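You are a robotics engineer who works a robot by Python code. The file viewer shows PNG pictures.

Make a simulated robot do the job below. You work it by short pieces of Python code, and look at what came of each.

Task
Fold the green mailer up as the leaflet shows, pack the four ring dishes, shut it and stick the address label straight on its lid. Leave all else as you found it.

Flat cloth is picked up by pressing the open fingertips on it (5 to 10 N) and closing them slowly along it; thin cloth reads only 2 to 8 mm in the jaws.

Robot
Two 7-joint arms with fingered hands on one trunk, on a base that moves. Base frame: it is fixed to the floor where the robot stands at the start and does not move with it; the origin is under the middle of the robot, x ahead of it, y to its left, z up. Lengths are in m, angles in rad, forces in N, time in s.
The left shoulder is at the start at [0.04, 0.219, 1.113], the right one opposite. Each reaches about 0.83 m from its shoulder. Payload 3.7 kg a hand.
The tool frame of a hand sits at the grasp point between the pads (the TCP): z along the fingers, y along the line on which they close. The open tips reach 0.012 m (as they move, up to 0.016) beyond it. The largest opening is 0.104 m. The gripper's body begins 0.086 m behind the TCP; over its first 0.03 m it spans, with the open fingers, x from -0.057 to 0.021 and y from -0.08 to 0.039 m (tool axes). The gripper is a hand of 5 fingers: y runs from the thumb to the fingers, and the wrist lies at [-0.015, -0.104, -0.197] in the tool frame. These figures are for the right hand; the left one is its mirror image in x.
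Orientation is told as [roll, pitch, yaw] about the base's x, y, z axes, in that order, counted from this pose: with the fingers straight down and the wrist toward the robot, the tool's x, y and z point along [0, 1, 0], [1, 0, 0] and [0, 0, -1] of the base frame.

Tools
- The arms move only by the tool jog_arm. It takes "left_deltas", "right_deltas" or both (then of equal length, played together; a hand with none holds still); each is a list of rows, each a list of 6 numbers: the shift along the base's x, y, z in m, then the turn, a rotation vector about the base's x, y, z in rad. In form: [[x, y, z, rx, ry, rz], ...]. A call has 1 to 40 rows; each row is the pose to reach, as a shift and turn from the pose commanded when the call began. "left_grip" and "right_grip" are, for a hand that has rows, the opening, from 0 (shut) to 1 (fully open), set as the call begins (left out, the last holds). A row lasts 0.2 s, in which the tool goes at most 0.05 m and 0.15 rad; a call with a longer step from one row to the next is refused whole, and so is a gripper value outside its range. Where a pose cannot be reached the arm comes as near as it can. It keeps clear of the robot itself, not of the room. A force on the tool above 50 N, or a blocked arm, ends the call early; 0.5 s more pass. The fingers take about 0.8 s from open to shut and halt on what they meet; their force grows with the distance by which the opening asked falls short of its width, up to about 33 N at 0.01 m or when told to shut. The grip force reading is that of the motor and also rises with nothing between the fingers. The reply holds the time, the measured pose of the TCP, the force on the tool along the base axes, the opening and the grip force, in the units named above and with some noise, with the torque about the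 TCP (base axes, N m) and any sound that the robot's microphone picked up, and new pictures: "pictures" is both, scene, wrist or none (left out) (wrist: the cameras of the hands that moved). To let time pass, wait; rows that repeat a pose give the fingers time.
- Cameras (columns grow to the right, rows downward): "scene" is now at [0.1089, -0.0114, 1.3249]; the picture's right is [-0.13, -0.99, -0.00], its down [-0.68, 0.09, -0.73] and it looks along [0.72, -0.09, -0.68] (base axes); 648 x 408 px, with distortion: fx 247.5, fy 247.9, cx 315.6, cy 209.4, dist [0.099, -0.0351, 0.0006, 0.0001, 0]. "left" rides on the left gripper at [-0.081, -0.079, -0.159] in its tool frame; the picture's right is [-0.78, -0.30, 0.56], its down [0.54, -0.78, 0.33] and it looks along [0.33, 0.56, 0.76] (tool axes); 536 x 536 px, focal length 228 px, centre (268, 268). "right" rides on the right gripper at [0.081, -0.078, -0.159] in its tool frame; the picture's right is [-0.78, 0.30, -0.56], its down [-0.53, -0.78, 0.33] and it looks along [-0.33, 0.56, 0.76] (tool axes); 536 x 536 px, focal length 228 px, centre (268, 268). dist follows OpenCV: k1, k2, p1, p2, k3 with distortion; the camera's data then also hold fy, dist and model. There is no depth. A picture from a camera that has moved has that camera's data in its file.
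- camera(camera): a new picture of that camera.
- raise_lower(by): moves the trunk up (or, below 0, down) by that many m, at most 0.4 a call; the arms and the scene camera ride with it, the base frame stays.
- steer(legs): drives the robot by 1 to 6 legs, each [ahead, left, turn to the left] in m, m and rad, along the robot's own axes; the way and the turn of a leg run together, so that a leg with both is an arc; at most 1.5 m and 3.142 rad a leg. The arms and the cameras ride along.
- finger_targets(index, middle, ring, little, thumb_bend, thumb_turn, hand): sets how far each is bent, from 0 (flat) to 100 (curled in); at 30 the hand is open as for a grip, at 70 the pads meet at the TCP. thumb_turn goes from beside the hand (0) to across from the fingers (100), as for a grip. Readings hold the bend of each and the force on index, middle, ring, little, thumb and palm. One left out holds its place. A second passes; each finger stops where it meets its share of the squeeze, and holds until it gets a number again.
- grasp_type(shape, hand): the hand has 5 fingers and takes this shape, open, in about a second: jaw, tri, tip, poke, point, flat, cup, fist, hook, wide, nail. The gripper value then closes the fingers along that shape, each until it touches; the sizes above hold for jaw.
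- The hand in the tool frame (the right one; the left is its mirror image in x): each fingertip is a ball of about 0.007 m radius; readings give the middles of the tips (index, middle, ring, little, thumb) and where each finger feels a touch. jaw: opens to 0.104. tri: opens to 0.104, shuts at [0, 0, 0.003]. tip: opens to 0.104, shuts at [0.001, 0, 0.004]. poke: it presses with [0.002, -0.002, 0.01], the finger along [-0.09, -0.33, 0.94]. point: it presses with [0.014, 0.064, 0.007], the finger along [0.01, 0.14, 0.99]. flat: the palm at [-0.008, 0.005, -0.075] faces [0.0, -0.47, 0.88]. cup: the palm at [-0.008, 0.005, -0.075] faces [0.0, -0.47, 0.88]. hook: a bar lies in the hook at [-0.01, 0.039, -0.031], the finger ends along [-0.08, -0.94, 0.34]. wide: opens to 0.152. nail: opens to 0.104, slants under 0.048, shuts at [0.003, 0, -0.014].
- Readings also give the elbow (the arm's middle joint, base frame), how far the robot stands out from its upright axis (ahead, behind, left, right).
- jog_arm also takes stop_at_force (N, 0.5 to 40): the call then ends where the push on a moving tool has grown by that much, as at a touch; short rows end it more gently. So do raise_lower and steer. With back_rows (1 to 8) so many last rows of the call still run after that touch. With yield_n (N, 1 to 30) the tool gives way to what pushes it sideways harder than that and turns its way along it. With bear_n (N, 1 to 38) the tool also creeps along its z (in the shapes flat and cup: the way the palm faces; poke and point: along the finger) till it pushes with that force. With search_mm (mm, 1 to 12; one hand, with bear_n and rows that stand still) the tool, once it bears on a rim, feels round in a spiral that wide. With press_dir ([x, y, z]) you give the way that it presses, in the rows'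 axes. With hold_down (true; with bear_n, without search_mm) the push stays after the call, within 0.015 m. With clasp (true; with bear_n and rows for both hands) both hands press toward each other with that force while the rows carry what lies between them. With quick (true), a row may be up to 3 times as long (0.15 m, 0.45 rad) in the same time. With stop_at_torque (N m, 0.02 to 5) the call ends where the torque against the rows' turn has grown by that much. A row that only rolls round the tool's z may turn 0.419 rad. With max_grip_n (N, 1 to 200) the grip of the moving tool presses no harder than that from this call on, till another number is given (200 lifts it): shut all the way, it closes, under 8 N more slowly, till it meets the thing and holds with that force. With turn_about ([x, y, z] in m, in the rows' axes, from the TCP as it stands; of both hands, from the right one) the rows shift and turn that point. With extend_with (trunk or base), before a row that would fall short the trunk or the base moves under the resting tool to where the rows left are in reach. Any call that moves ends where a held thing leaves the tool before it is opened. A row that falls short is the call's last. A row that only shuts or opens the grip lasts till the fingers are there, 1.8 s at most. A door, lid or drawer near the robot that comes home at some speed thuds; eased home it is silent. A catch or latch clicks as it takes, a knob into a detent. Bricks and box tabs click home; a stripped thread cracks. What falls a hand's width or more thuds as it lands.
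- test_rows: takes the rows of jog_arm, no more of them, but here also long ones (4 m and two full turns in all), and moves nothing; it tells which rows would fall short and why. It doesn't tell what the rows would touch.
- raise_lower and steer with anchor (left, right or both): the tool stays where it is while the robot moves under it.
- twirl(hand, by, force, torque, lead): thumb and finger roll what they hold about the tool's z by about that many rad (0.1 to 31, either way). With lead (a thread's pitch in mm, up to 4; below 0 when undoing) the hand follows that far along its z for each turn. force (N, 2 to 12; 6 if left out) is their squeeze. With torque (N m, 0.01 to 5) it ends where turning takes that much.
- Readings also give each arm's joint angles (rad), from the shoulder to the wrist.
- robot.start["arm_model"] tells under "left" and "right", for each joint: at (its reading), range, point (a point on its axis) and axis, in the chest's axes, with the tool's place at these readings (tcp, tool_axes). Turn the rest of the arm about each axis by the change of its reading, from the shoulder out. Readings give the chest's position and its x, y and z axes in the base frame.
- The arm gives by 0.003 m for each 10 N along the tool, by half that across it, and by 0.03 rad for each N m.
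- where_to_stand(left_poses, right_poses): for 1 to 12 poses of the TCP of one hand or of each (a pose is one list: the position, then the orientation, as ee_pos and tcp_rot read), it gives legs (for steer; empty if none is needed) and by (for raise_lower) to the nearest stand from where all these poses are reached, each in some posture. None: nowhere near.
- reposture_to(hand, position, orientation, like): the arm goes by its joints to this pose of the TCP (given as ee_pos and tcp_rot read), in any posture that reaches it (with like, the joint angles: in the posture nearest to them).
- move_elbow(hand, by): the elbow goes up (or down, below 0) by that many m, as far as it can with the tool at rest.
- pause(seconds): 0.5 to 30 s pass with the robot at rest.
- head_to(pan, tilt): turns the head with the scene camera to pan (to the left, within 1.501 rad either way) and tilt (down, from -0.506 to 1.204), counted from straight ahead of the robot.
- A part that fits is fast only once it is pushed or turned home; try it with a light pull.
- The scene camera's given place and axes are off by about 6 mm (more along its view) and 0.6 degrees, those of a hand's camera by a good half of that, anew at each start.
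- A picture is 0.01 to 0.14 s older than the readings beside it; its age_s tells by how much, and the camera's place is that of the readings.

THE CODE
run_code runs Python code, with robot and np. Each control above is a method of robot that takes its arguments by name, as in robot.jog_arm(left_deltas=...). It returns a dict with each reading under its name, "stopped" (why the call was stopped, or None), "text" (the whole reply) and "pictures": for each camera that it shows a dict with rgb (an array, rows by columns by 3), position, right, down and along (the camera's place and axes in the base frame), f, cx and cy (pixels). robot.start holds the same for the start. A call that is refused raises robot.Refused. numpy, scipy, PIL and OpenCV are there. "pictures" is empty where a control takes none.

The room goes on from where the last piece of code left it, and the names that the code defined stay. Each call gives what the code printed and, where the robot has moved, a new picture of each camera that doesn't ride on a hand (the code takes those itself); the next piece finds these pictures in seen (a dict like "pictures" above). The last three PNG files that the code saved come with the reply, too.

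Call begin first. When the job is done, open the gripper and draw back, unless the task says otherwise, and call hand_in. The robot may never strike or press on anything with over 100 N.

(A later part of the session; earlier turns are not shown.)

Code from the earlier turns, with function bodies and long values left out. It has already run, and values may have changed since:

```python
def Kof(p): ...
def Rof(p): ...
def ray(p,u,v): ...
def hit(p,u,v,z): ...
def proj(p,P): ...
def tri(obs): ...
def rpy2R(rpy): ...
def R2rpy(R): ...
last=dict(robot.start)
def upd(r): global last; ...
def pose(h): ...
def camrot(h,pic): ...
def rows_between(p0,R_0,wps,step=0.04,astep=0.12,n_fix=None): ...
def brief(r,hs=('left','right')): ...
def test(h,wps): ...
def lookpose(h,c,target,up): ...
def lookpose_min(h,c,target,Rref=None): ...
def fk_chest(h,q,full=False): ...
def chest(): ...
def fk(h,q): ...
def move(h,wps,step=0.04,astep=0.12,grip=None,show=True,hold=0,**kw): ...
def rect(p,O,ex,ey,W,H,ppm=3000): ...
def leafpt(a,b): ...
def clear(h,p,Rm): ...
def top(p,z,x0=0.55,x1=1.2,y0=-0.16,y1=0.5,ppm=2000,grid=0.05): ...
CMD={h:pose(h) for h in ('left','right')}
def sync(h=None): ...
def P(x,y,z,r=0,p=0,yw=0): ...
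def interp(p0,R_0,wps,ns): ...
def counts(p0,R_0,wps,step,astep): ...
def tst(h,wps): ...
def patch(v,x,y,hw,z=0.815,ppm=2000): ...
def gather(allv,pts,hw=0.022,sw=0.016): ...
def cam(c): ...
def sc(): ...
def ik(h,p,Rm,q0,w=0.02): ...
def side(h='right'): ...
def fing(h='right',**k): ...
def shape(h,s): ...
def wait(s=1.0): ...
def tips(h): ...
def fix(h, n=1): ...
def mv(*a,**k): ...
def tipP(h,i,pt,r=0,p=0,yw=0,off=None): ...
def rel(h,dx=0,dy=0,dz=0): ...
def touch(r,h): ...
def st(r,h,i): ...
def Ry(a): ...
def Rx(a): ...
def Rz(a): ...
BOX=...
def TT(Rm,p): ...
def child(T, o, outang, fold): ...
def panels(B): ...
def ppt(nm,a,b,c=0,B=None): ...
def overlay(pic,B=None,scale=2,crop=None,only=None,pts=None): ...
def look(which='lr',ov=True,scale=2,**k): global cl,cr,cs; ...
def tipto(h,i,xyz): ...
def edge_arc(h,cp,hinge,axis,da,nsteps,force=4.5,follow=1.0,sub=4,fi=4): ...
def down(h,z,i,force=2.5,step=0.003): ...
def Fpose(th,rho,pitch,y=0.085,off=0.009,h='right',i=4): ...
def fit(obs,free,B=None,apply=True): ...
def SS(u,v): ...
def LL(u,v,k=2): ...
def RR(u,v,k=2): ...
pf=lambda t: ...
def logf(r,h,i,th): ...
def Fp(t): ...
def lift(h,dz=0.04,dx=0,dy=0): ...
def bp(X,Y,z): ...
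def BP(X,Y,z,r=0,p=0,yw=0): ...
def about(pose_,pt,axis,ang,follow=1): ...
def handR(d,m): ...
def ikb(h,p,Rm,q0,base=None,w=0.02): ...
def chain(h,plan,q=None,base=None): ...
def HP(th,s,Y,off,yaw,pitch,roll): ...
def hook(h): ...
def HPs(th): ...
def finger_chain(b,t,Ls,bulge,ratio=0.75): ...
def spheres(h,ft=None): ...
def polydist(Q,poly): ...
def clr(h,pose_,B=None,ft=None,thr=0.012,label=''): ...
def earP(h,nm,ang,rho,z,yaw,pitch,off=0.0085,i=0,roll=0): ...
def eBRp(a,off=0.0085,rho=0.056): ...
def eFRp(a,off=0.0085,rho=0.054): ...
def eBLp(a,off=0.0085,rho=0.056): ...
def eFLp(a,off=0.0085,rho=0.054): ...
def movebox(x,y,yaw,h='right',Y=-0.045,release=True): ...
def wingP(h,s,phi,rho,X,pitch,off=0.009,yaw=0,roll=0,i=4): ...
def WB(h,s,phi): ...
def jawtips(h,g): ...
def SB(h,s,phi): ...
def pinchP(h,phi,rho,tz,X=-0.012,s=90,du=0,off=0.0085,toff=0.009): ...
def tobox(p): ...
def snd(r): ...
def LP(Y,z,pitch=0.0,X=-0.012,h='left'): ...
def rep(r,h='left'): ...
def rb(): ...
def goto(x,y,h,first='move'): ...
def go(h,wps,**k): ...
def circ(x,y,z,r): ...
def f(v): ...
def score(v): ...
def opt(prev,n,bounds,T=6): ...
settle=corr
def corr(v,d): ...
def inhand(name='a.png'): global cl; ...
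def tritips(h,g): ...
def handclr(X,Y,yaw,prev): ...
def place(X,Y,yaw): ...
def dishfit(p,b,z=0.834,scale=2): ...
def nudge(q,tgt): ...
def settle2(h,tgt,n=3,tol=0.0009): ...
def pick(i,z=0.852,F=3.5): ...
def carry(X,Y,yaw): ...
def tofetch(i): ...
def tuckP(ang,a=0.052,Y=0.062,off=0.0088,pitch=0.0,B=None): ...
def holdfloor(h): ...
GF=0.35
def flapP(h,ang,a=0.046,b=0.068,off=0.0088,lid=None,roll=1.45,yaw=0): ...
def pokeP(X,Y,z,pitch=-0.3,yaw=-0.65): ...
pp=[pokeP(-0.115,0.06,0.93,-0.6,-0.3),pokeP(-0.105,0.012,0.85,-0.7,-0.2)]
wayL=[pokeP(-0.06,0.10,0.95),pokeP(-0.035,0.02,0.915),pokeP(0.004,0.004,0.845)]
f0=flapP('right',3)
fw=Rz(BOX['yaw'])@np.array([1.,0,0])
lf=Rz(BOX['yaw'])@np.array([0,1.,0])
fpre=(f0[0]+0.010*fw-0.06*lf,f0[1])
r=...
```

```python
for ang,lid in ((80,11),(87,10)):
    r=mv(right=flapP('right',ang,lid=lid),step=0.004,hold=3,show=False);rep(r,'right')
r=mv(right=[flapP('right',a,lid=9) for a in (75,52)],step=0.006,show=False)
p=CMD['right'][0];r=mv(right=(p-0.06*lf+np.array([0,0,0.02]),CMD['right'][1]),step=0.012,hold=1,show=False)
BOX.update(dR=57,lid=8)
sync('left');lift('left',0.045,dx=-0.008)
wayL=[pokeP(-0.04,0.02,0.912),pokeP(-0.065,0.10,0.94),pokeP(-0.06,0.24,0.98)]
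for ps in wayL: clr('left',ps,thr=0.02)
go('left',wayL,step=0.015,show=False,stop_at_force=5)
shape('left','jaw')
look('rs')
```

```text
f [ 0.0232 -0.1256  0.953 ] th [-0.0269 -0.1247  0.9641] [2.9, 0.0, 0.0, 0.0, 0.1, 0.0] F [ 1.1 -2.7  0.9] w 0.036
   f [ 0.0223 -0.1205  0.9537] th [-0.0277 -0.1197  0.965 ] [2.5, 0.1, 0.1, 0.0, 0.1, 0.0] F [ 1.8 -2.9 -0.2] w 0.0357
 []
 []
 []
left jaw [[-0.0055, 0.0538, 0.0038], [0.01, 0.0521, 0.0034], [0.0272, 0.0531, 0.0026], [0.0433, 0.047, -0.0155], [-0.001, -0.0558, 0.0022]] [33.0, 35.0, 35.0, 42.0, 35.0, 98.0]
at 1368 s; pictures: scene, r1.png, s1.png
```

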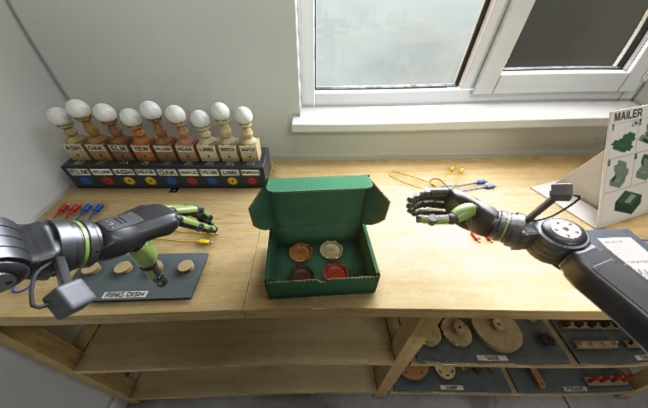

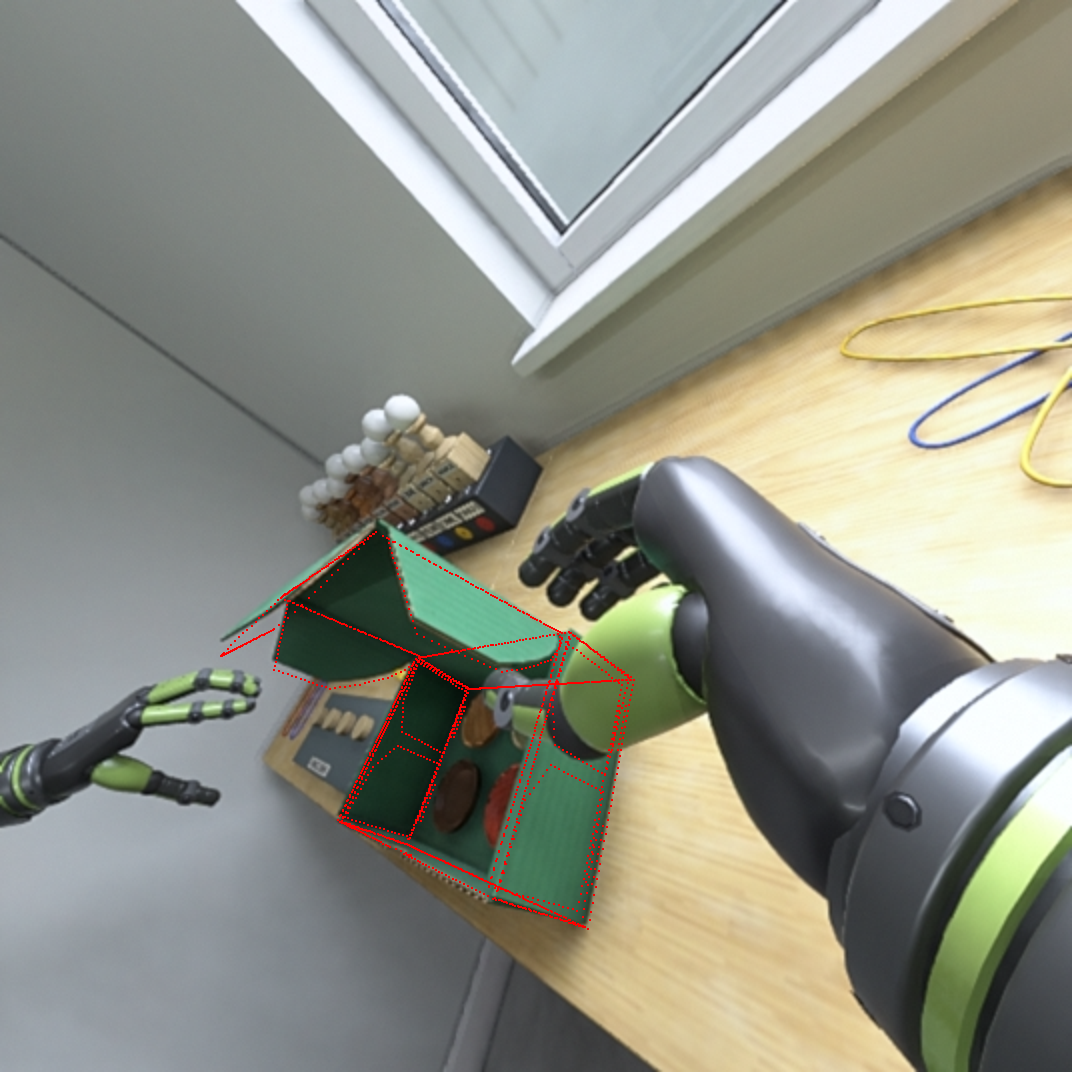

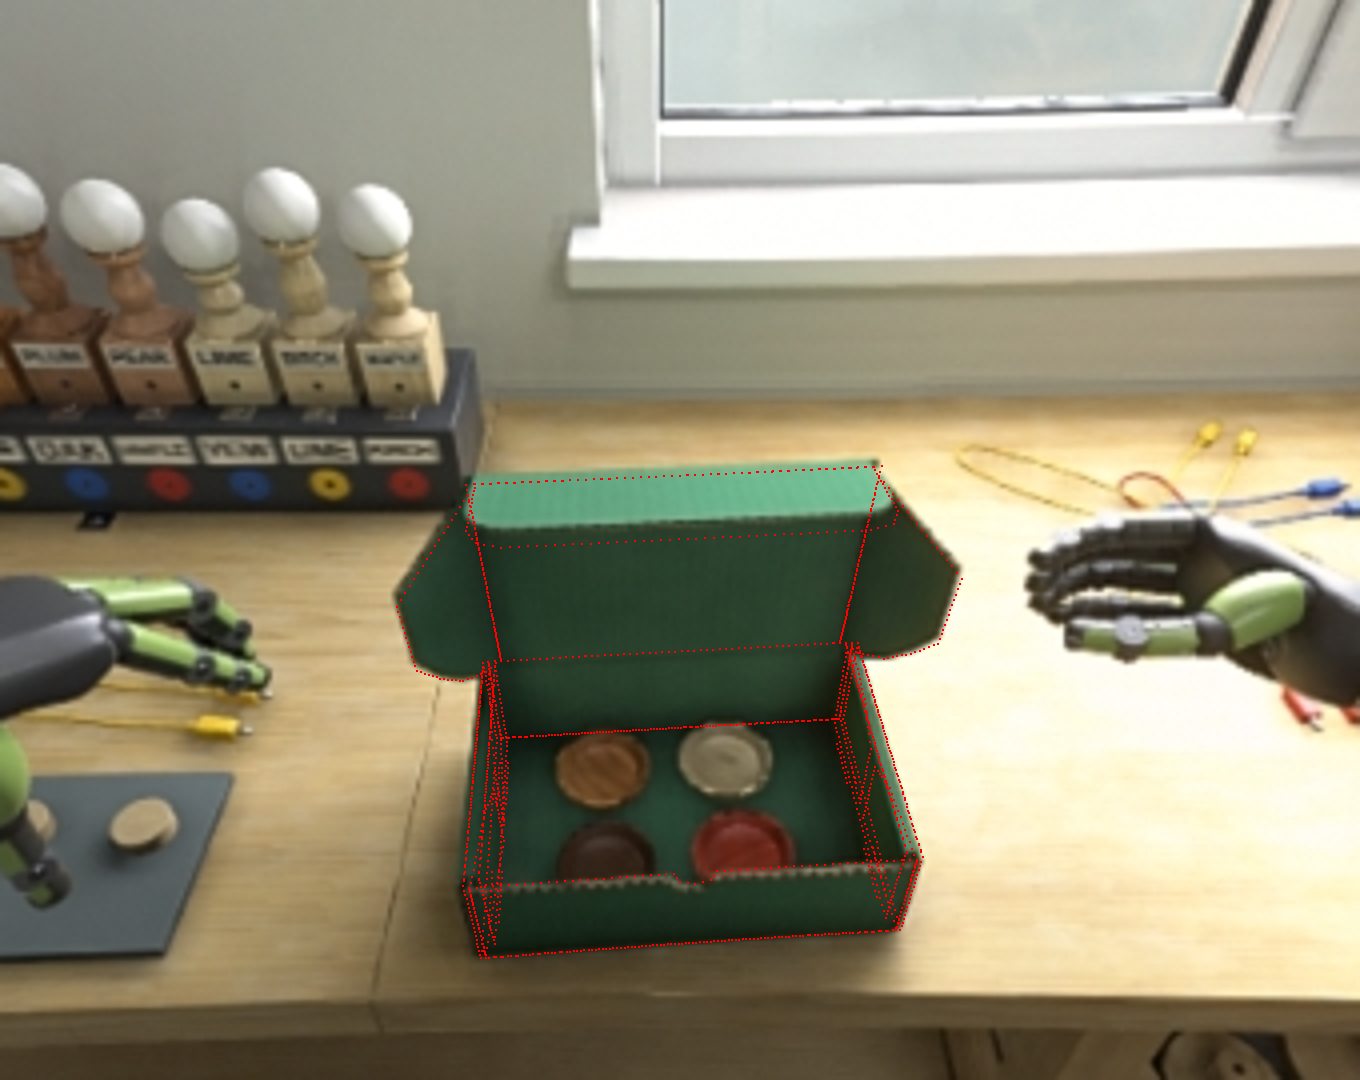

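```python
BOX.update(lid=5.5,tuck=72)
go('left',BP(-0.08,0.27,1.0,-0.9,-0.1,-0.4),step=0.02,show=False)
go('right',rel('right',-0.06,-0.05,0.02),step=0.02,show=False)
goto(0.262,0.236,0.067)
def cornerP(h,lid,th_=94,at=0.040,bt=0.113,cf=0.026,out=0.0,back=0.0,toff=0.0085,foff=0.0085,g=None):
    k=h[0].upper();sg=1 if k=='L' else -1;B=dict(BOX);B['lid']=lid;B['d'+k]=th_
    T_=ppt('d'+k,at,-sg*bt,-toff,B);F_=ppt('lid',bt,sg*(0.1072-cf),-foff,B)
    TL=panels(B)['lid'][0];eb=TL[:3,0];eY=TL[:3,1];en=-TL[:3,2]
    y=F_-T_;L_=np.linalg.norm(y);y/=L_;x=-sg*eb;z=np.cross(x,y);Rm=np.array([x,y,z]).T
    gg=(L_-0.015)/0.104
    return ((T_+F_)/2-Rm@np.array([0,-0.0005,0.0035])+sg*eY*out+en*back,Rm),gg
for h in ('left','right'):
    ps,gC=cornerP(h,5.5);print(h,np.round(tobox(ps[0]),4),np.round(R2rpy(ps[1]),2),gC)
    clr(h,cornerP(h,5.5,out=0.045,back=0.004)[0],ft=jawtips(h,gC),thr=0.015,label='pre')
    for lid in (5.5,30,50,60):
        B=dict(BOX);B.update(lid=lid,dL=94,dR=94);clr(h,cornerP(h,lid)[0],B,ft=jawtips(h,gC),thr=0.012,label=str(lid))
    tst(h,[cornerP(h,5.5,out=0.09,back=0.004)[0],cornerP(h,5.5)[0]]+[cornerP(h,l)[0] for l in (20,35,50,62)])
print(np.round(tobox(pose('left')[0]),3),np.round(tobox(pose('right')[0]),3))
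look('s')
```

```text
[0.2646 0.23   0.075 ] None
left [0.0574 0.0997 1.0062] [-1.53 -0.06 -0.51] 0.41682945334771265
pre ['lid-idx3 14', 'lid-mid3 14', 'dL-idx3 14', 'dL-mid3 14', 'dL-th3 14']
5.5 ['lid-idx3 -0', 'lid-mid3 -0', 'lid-ring3 3', 'dL-th3 0']
30 ['lid-mid3 -0', 'lid-idx3 -0', 'lid-ring3 3', 'dL-th3 0']
50 ['lid-idx3 -0', 'lid-mid3 -0', 'lid-ring3 3', 'dL-th3 0']
60 ['lid-idx3 -0', 'lid-mid3 -0', 'lid-ring3 3', 'dL-th3 0']
every row is in reach
right [ 0.0574 -0.0997  1.0062] [ 1.53 -0.06  0.64] 0.4168294533477122
pre ['lid-idx3 14', 'lid-mid3 14', 'dR-idx3 14', 'dR-mid3 14', 'dR-th3 14']
5.5 ['lid-idx3 -0', 'lid-mid3 -0', 'lid-ring3 3', 'dR-th3 0']
30 ['lid-mid3 -0', 'lid-idx3 -0', 'lid-ring3 3', 'dR-th3 0']
50 ['lid-idx3 -0', 'lid-mid3 -0', 'lid-ring3 3', 'dR-th3 0']
60 ['lid-idx3 -0', 'lid-mid3 -0', 'lid-ring3 3', 'dR-th3 0']
every row is in reach
[-0.056  0.25   1.001] [ 0.012 -0.266  1.006]
at 1378 s; pictures: scene, s1.png
```

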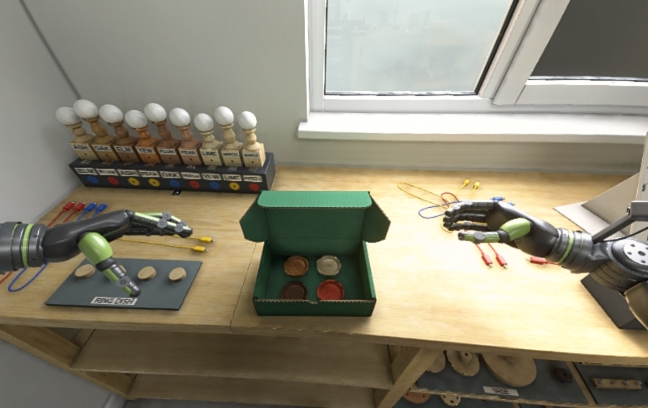

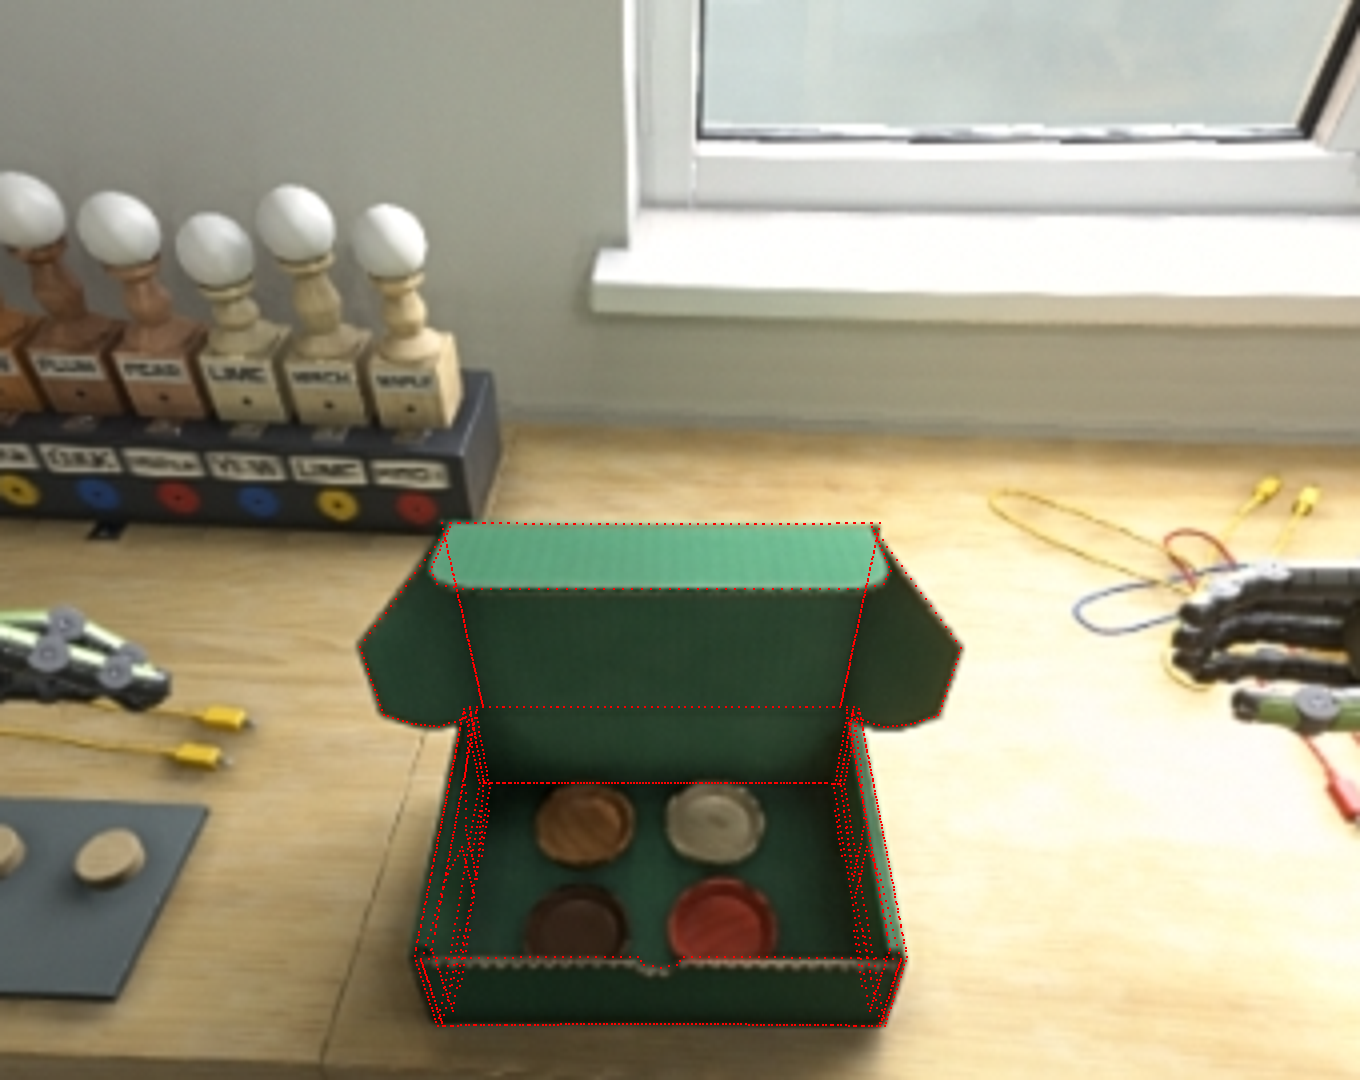

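```python
r=upd(robot.head_to(pan=0.0,tilt=0.9))
def both(lid,**k): return dict(left=cornerP('left',lid,**k)[0],right=cornerP('right',lid,**k)[0])
r=mv(**both(5.5,out=0.09,back=0.004),lg=gC,rg=gC,step=0.02,astep=0.08,hold=2,show=False)
r=mv(**both(5.5,out=0.045,back=0.004),step=0.012,hold=1,show=False);print(settle('left'),settle('right'),last['left_elbow'],last['right_elbow'])
for o_ in (0.02,0.01,0.003):
    r=mv(**both(5.5,out=o_,back=0.003),step=0.004,hold=3,show=False);rep(r,'left');rep(r,'right')
BOX.update(dL=90,dR=90)
look('lrs')
```

```text
[0.0006 0.0008 0.0001] [-0.0014  0.0015 -0.0003] [0.4501, 0.6703, 0.9697] [0.5073, -0.1553, 0.9537]
   f [0.0851 0.1007 0.9958] th [0.0341 0.1338 1.0039] [0.0, 0.0, 0.0, 0.0, 0.6, 0.0] F [0.2 0.4 0. ] w 0.0438
   f [ 0.0835 -0.1041  0.9972] th [ 0.0346 -0.1369  1.0051] [0.0, 0.1, 0.1, 0.0, 0.4, 0.0] F [ 0.4 -0.7  0. ] w 0.0439
   f [0.0842 0.0908 0.9948] th [0.0331 0.124  1.0029] [0.0, 0.1, 0.0, 0.0, 1.4, 0.0] F [0.  1.5 0.4] w 0.0432
   f [ 0.083  -0.0923  0.9964] th [ 0.0341 -0.1251  1.0043] [0.0, 0.0, 0.0, 0.0, 1.2, 0.0] F [-0.  -1.7  0.1] w 0.0428
   f [0.0836 0.0842 0.9948] th [0.0326 0.1174 1.0031] [0.1, 0.0, 0.0, 0.0, 1.9, 0.0] F [-0.1  2.   0.3] w 0.0432
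   f [ 0.0824 -0.0851  0.9967] th [ 0.0335 -0.1179  1.0046] [0.0, 0.0, 0.0, 0.0, 2.1, 0.1] F [-0.  -2.5  0.2] w 0.0436
at 1392 s; pictures: scene, l1.png, r1.png, s1.png
```

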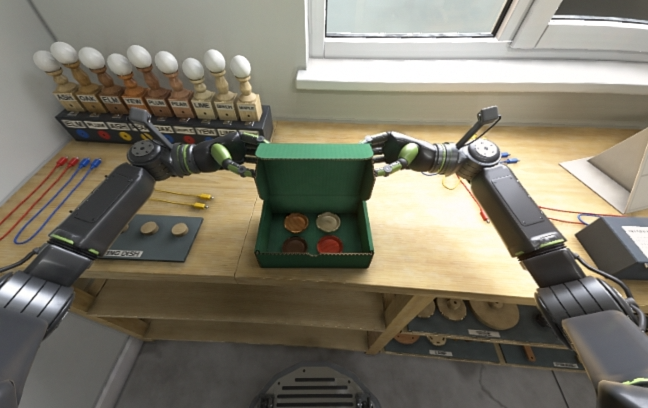

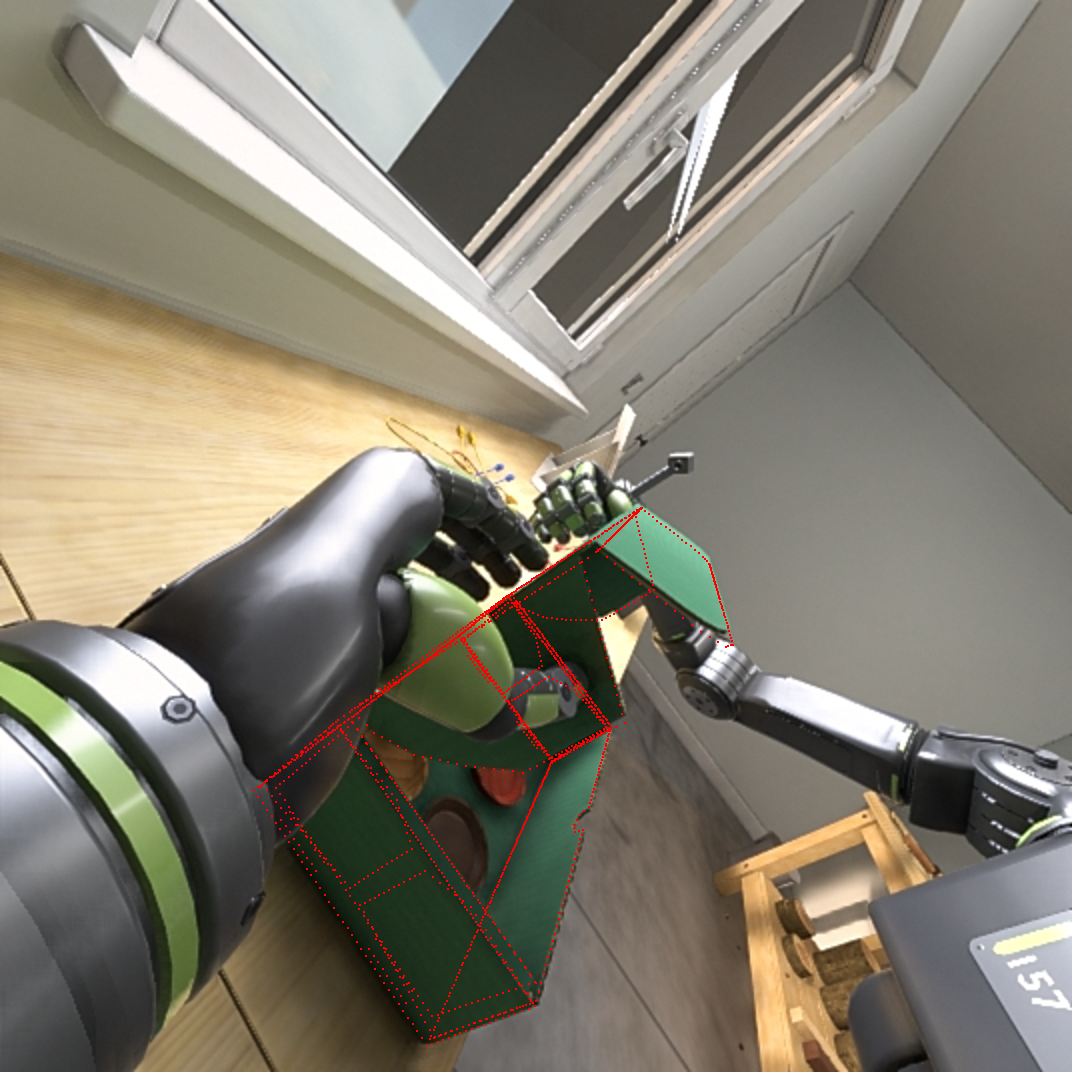

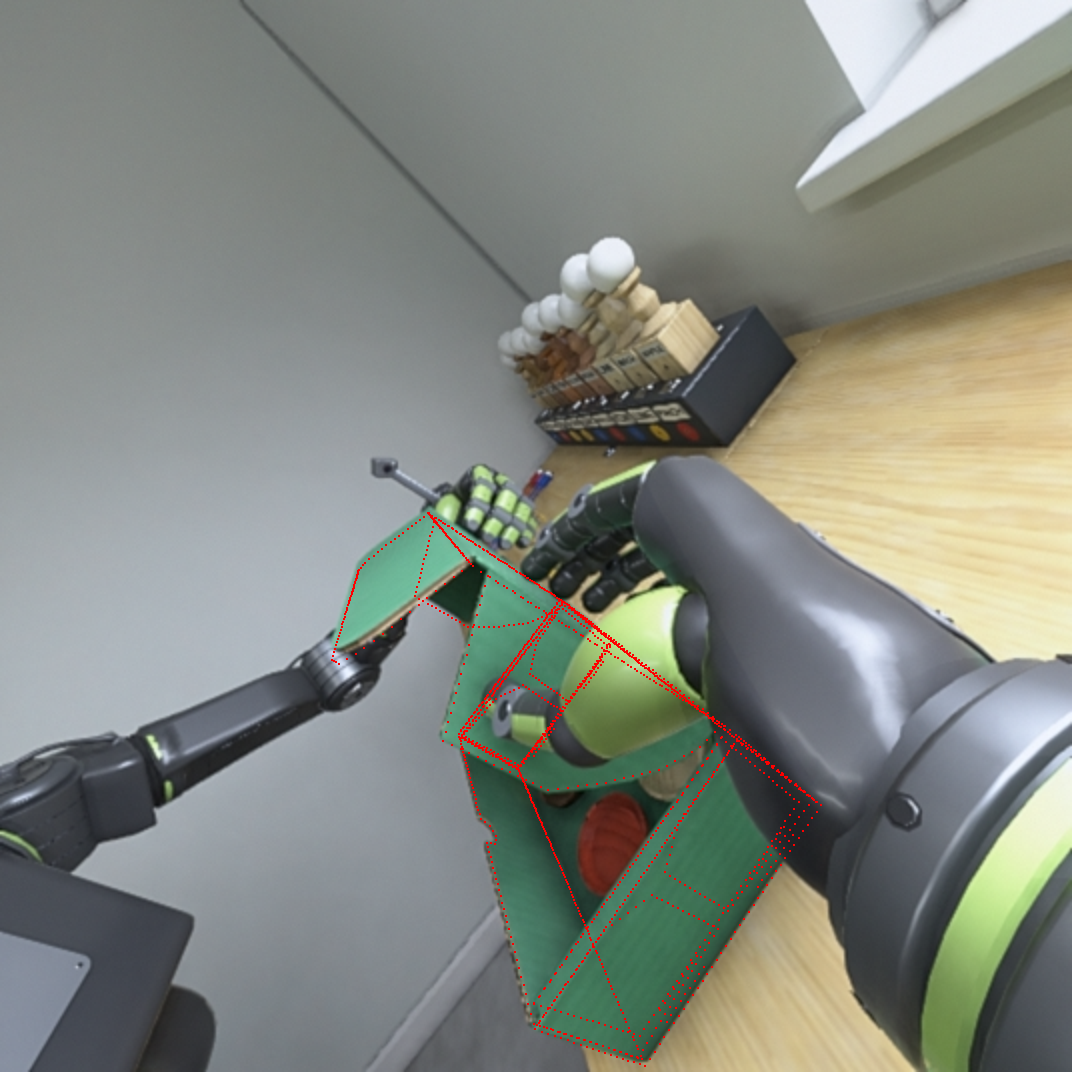

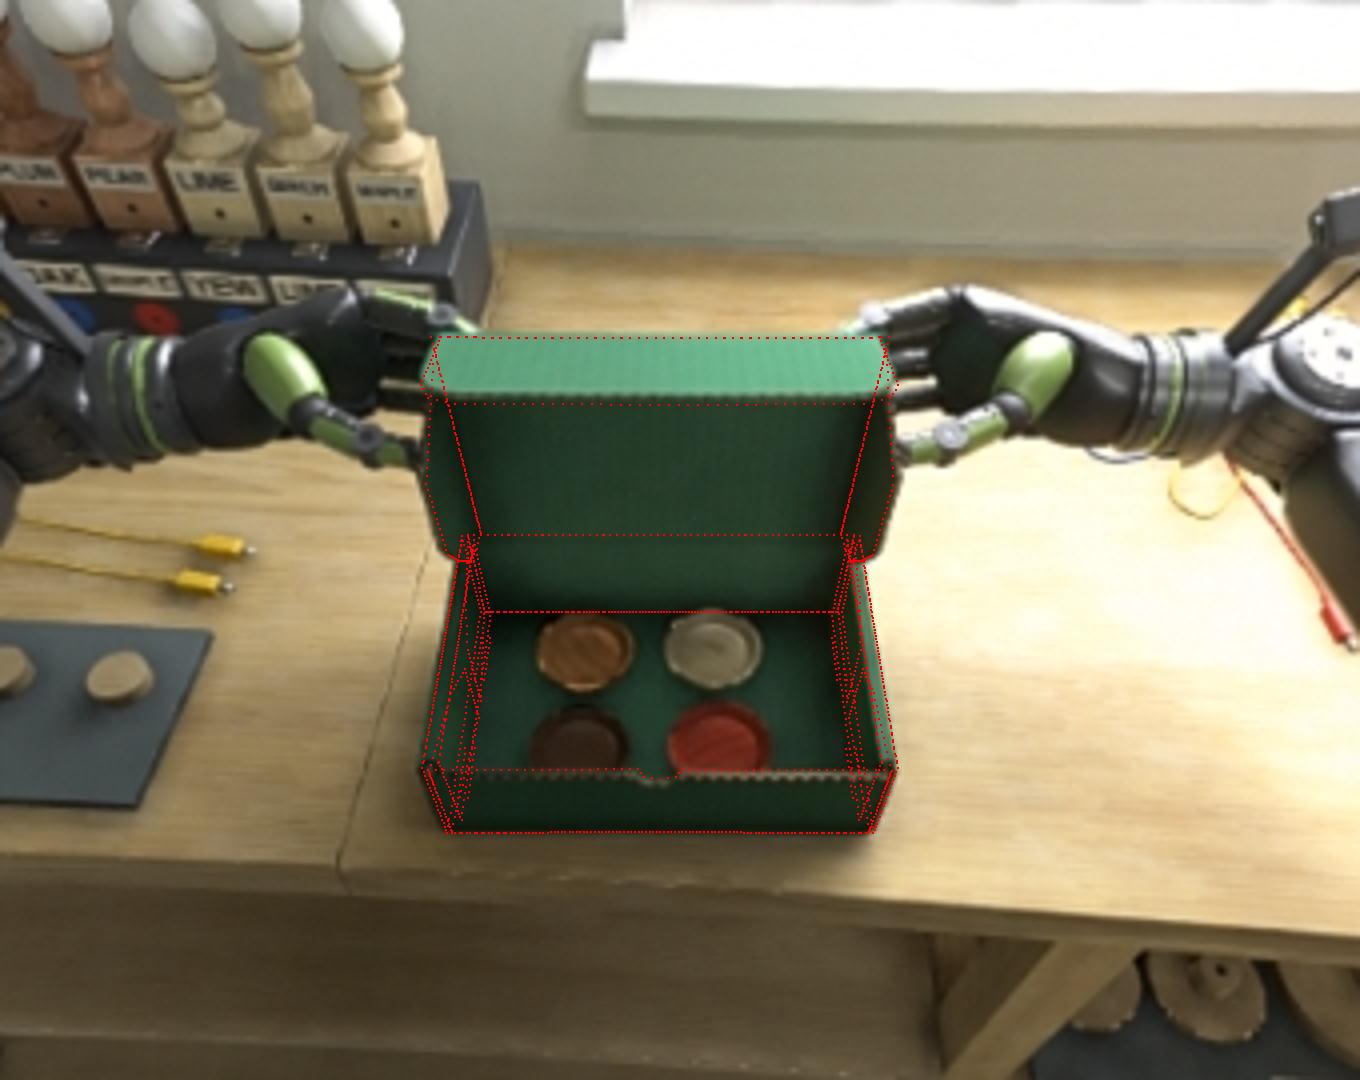

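```python
r=mv(**both(5.5,out=-0.0005,back=0.001),step=0.002,hold=2,show=False);rep(r,'left');rep(r,'right')
for lid,bt in ((13,0.1115),(21,0.110),(29,0.109),(37,0.108)):
    r=mv(**both(lid,out=-0.0005,back=0.0,bt=bt),step=0.004,astep=0.04,hold=3,show=False);print(lid);rep(r,'left');rep(r,'right')
    if max(abs(r['left_mean force'][2]),abs(r['right_mean force'][2]))>6: break
BOX.update(dL=94,dR=94,lid=lid)
look('lrs')
```

```text
f [0.0826 0.0808 0.9945] th [0.0317 0.1141 1.0026] [0.0, 0.0, 0.0, 0.1, 1.9, 0.0] F [-0.   2.3  0.4] w 0.0432
   f [ 0.0811 -0.0817  0.9967] th [ 0.0334 -0.1138  1.0042] [0.0, 0.0, 0.1, 0.1, 2.1, 0.0] F [-0.1 -2.1  0. ] w 0.0432
13
   f [0.0669 0.079  0.9933] th [0.0152 0.112  0.9951] [0.0, 0.0, 0.0, 0.0, 1.7, 0.0] F [0.3 1.5 0.6] w 0.0444
   f [ 0.0672 -0.082   0.9937] th [ 0.0179 -0.1142  0.9945] [0.0, 0.0, 0.0, 0.0, 1.7, 0.1] F [-0.  -1.8  0.9] w 0.0436
21
   f [0.0562 0.0797 0.9908] th [0.0046 0.112  0.9853] [0.7, 0.0, 0.0, 0.1, 1.6, 0.0] F [0.7 1.3 0.8] w 0.0427
   f [ 0.0532 -0.0806  0.9902] th [ 0.0036 -0.1124  0.9841] [0.0, 0.0, 0.0, 0.0, 1.7, 0.0] F [ 0.6 -1.4  0.9] w 0.0411
29
   f [0.0419 0.0805 0.9851] th [-0.0081  0.1129  0.9723] [1.5, 0.1, 0.0, 0.0, 1.1, 0.0] F [0.5 0.9 1.1] w 0.0427
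   f [ 0.0413 -0.0823  0.9828] th [-0.0067 -0.1151  0.9696] [0.6, 0.0, 0.0, 0.1, 1.6, 0.0] F [ 0.7 -1.5  1.1] w 0.0438
37
   f [0.0307 0.0795 0.9791] th [-0.0169  0.1121  0.9595] [1.3, 0.0, 0.0, 0.0, 1.6, 0.0] F [0.6 1.9 1.5] w 0.0438
   f [ 0.0287 -0.0814  0.9782] th [-0.0169 -0.1142  0.9582] [0.1, 0.1, 0.0, 0.0, 1.5, 0.0] F [ 0.1 -1.3  0.9] w 0.0433
at 1401 s; pictures: scene, l1.png, r1.png, s1.png
```

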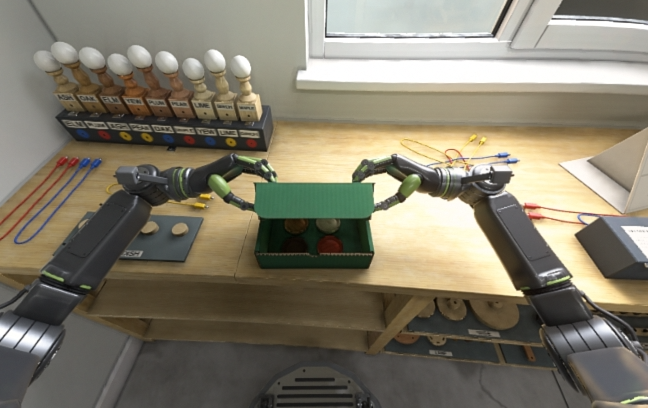

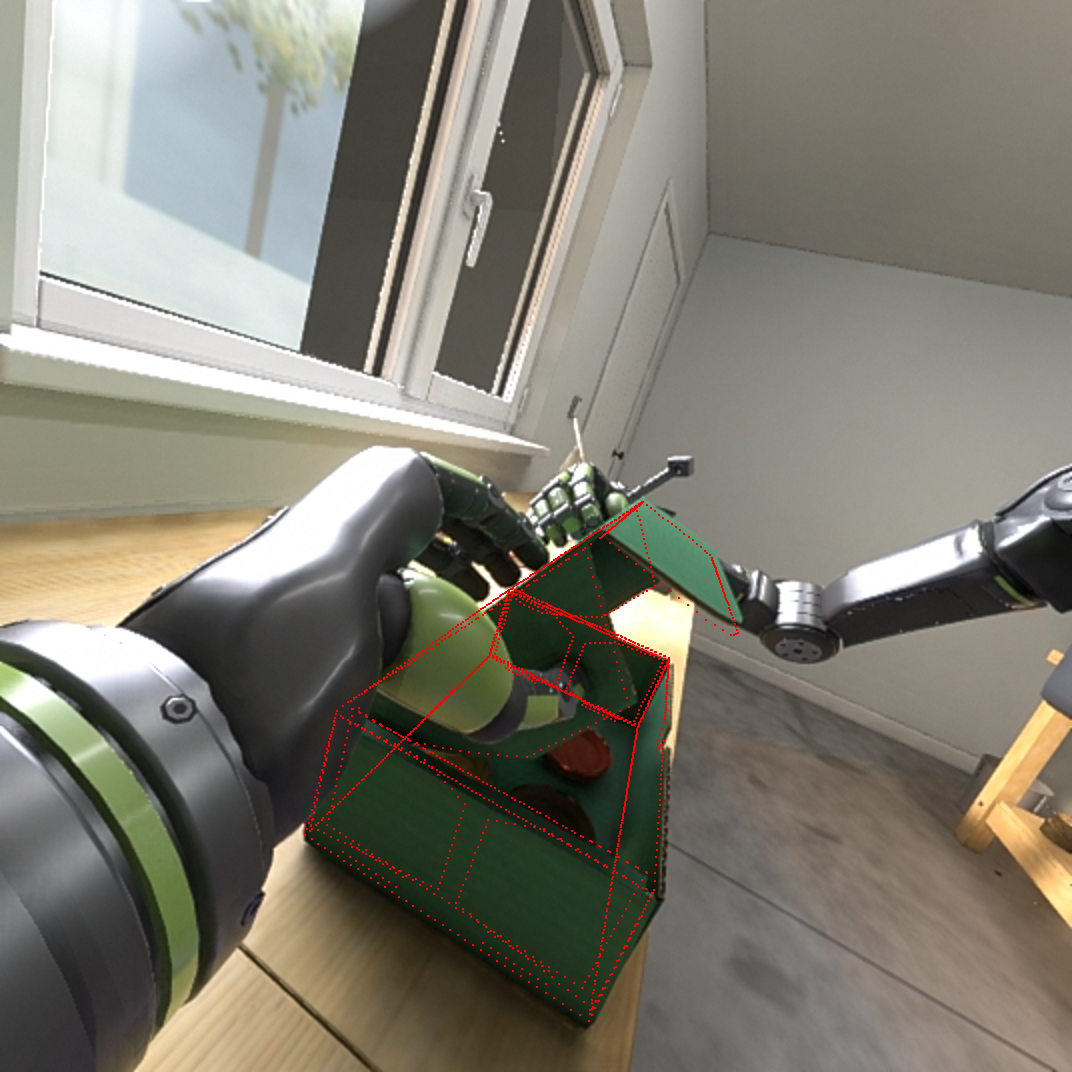

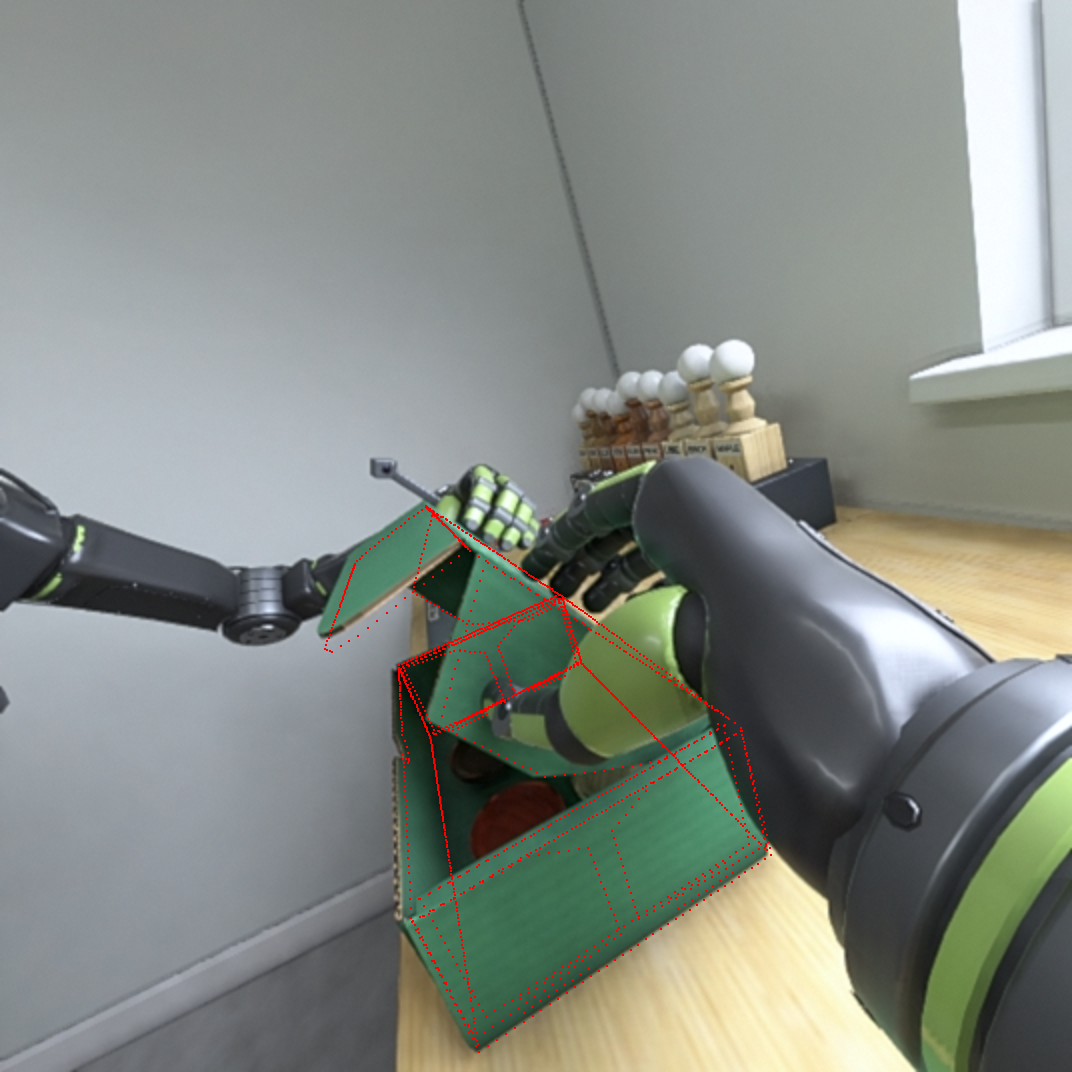

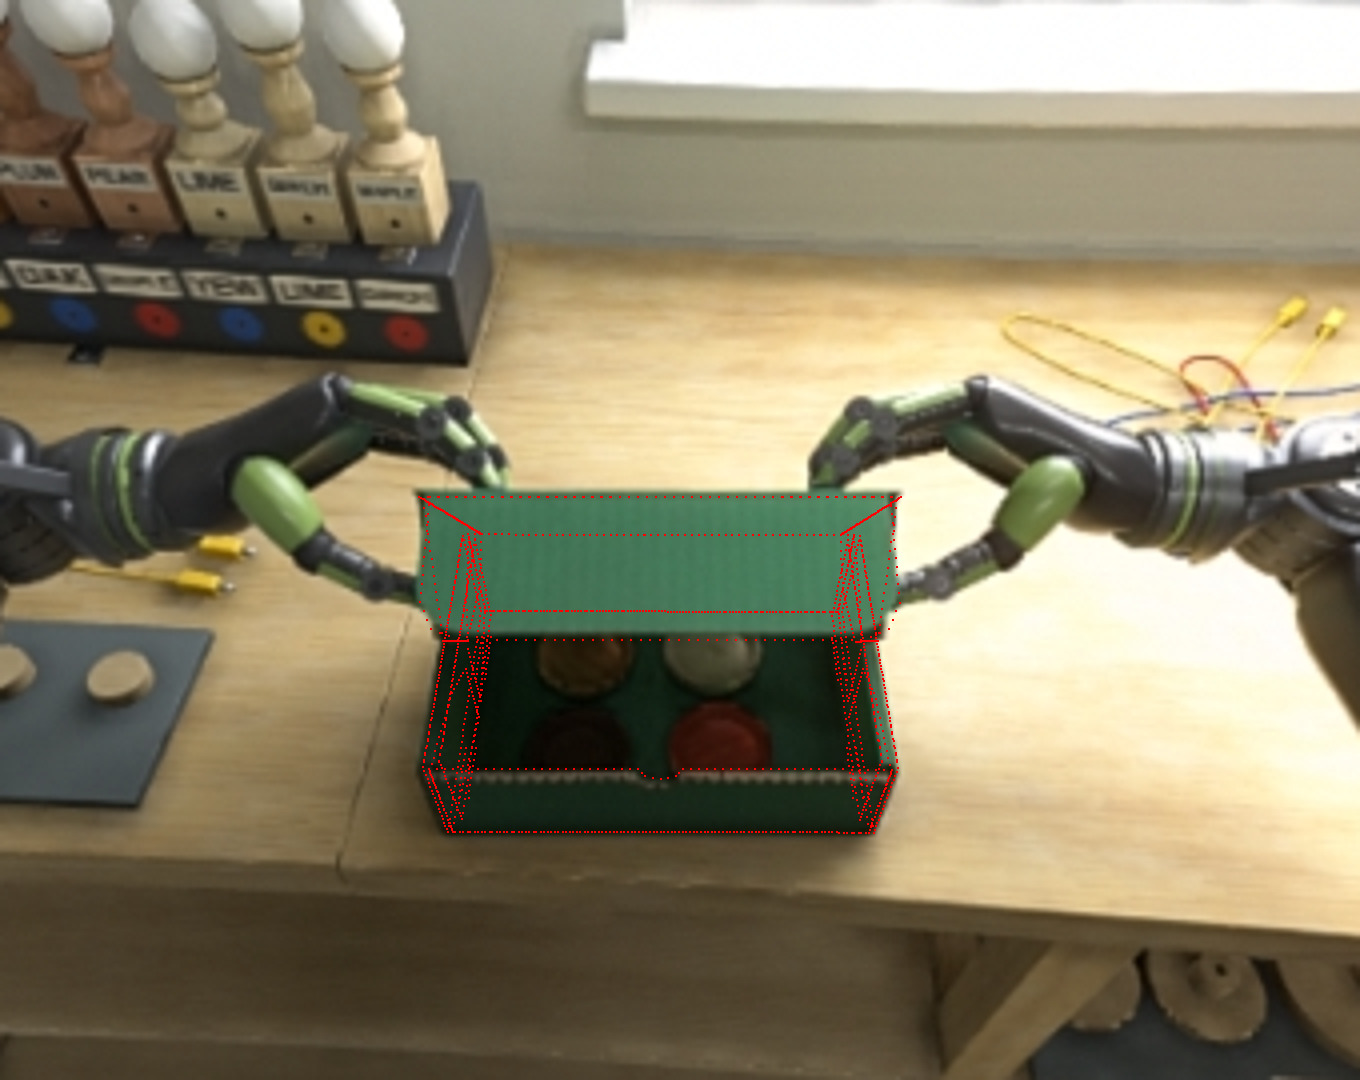

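```python
import inspect
print(BOX)
look('lrs', True)
print(pose('left'), pose('right'))
```

```text
{'x': np.float64(0.688175871974126), 'y': np.float64(0.2643408536208612), 'yaw': np.float64(0.06682643482793409), 'z': 0.8215, 'F': 89.5, 'B': 88.5, 'eFL': 95, 'eFR': 92, 'eBL': 95, 'eBR': 92, 'lid': 37, 'dL': 94, 'dR': 94, 'tuck': 72, 'sL': 90, 'sR': 90, 'aL': 90, 'aR': 90, 'bL': 90, 'bR': 90}
(array([0.6864, 0.3631, 0.9756]), array([[ 0.5796,  0.7185, -0.3844],
       [ 0.0357, -0.4937, -0.8689],
       [-0.8141,  0.4899, -0.3118]])) (array([0.6996, 0.1647, 0.9742]), array([[-0.5782,  0.6443, -0.5006],
       [-0.0417,  0.5895,  0.8067],
       [ 0.8148,  0.4873, -0.314 ]]))
at 1401 s; pictures: l1.png, r1.png, s1.png
```

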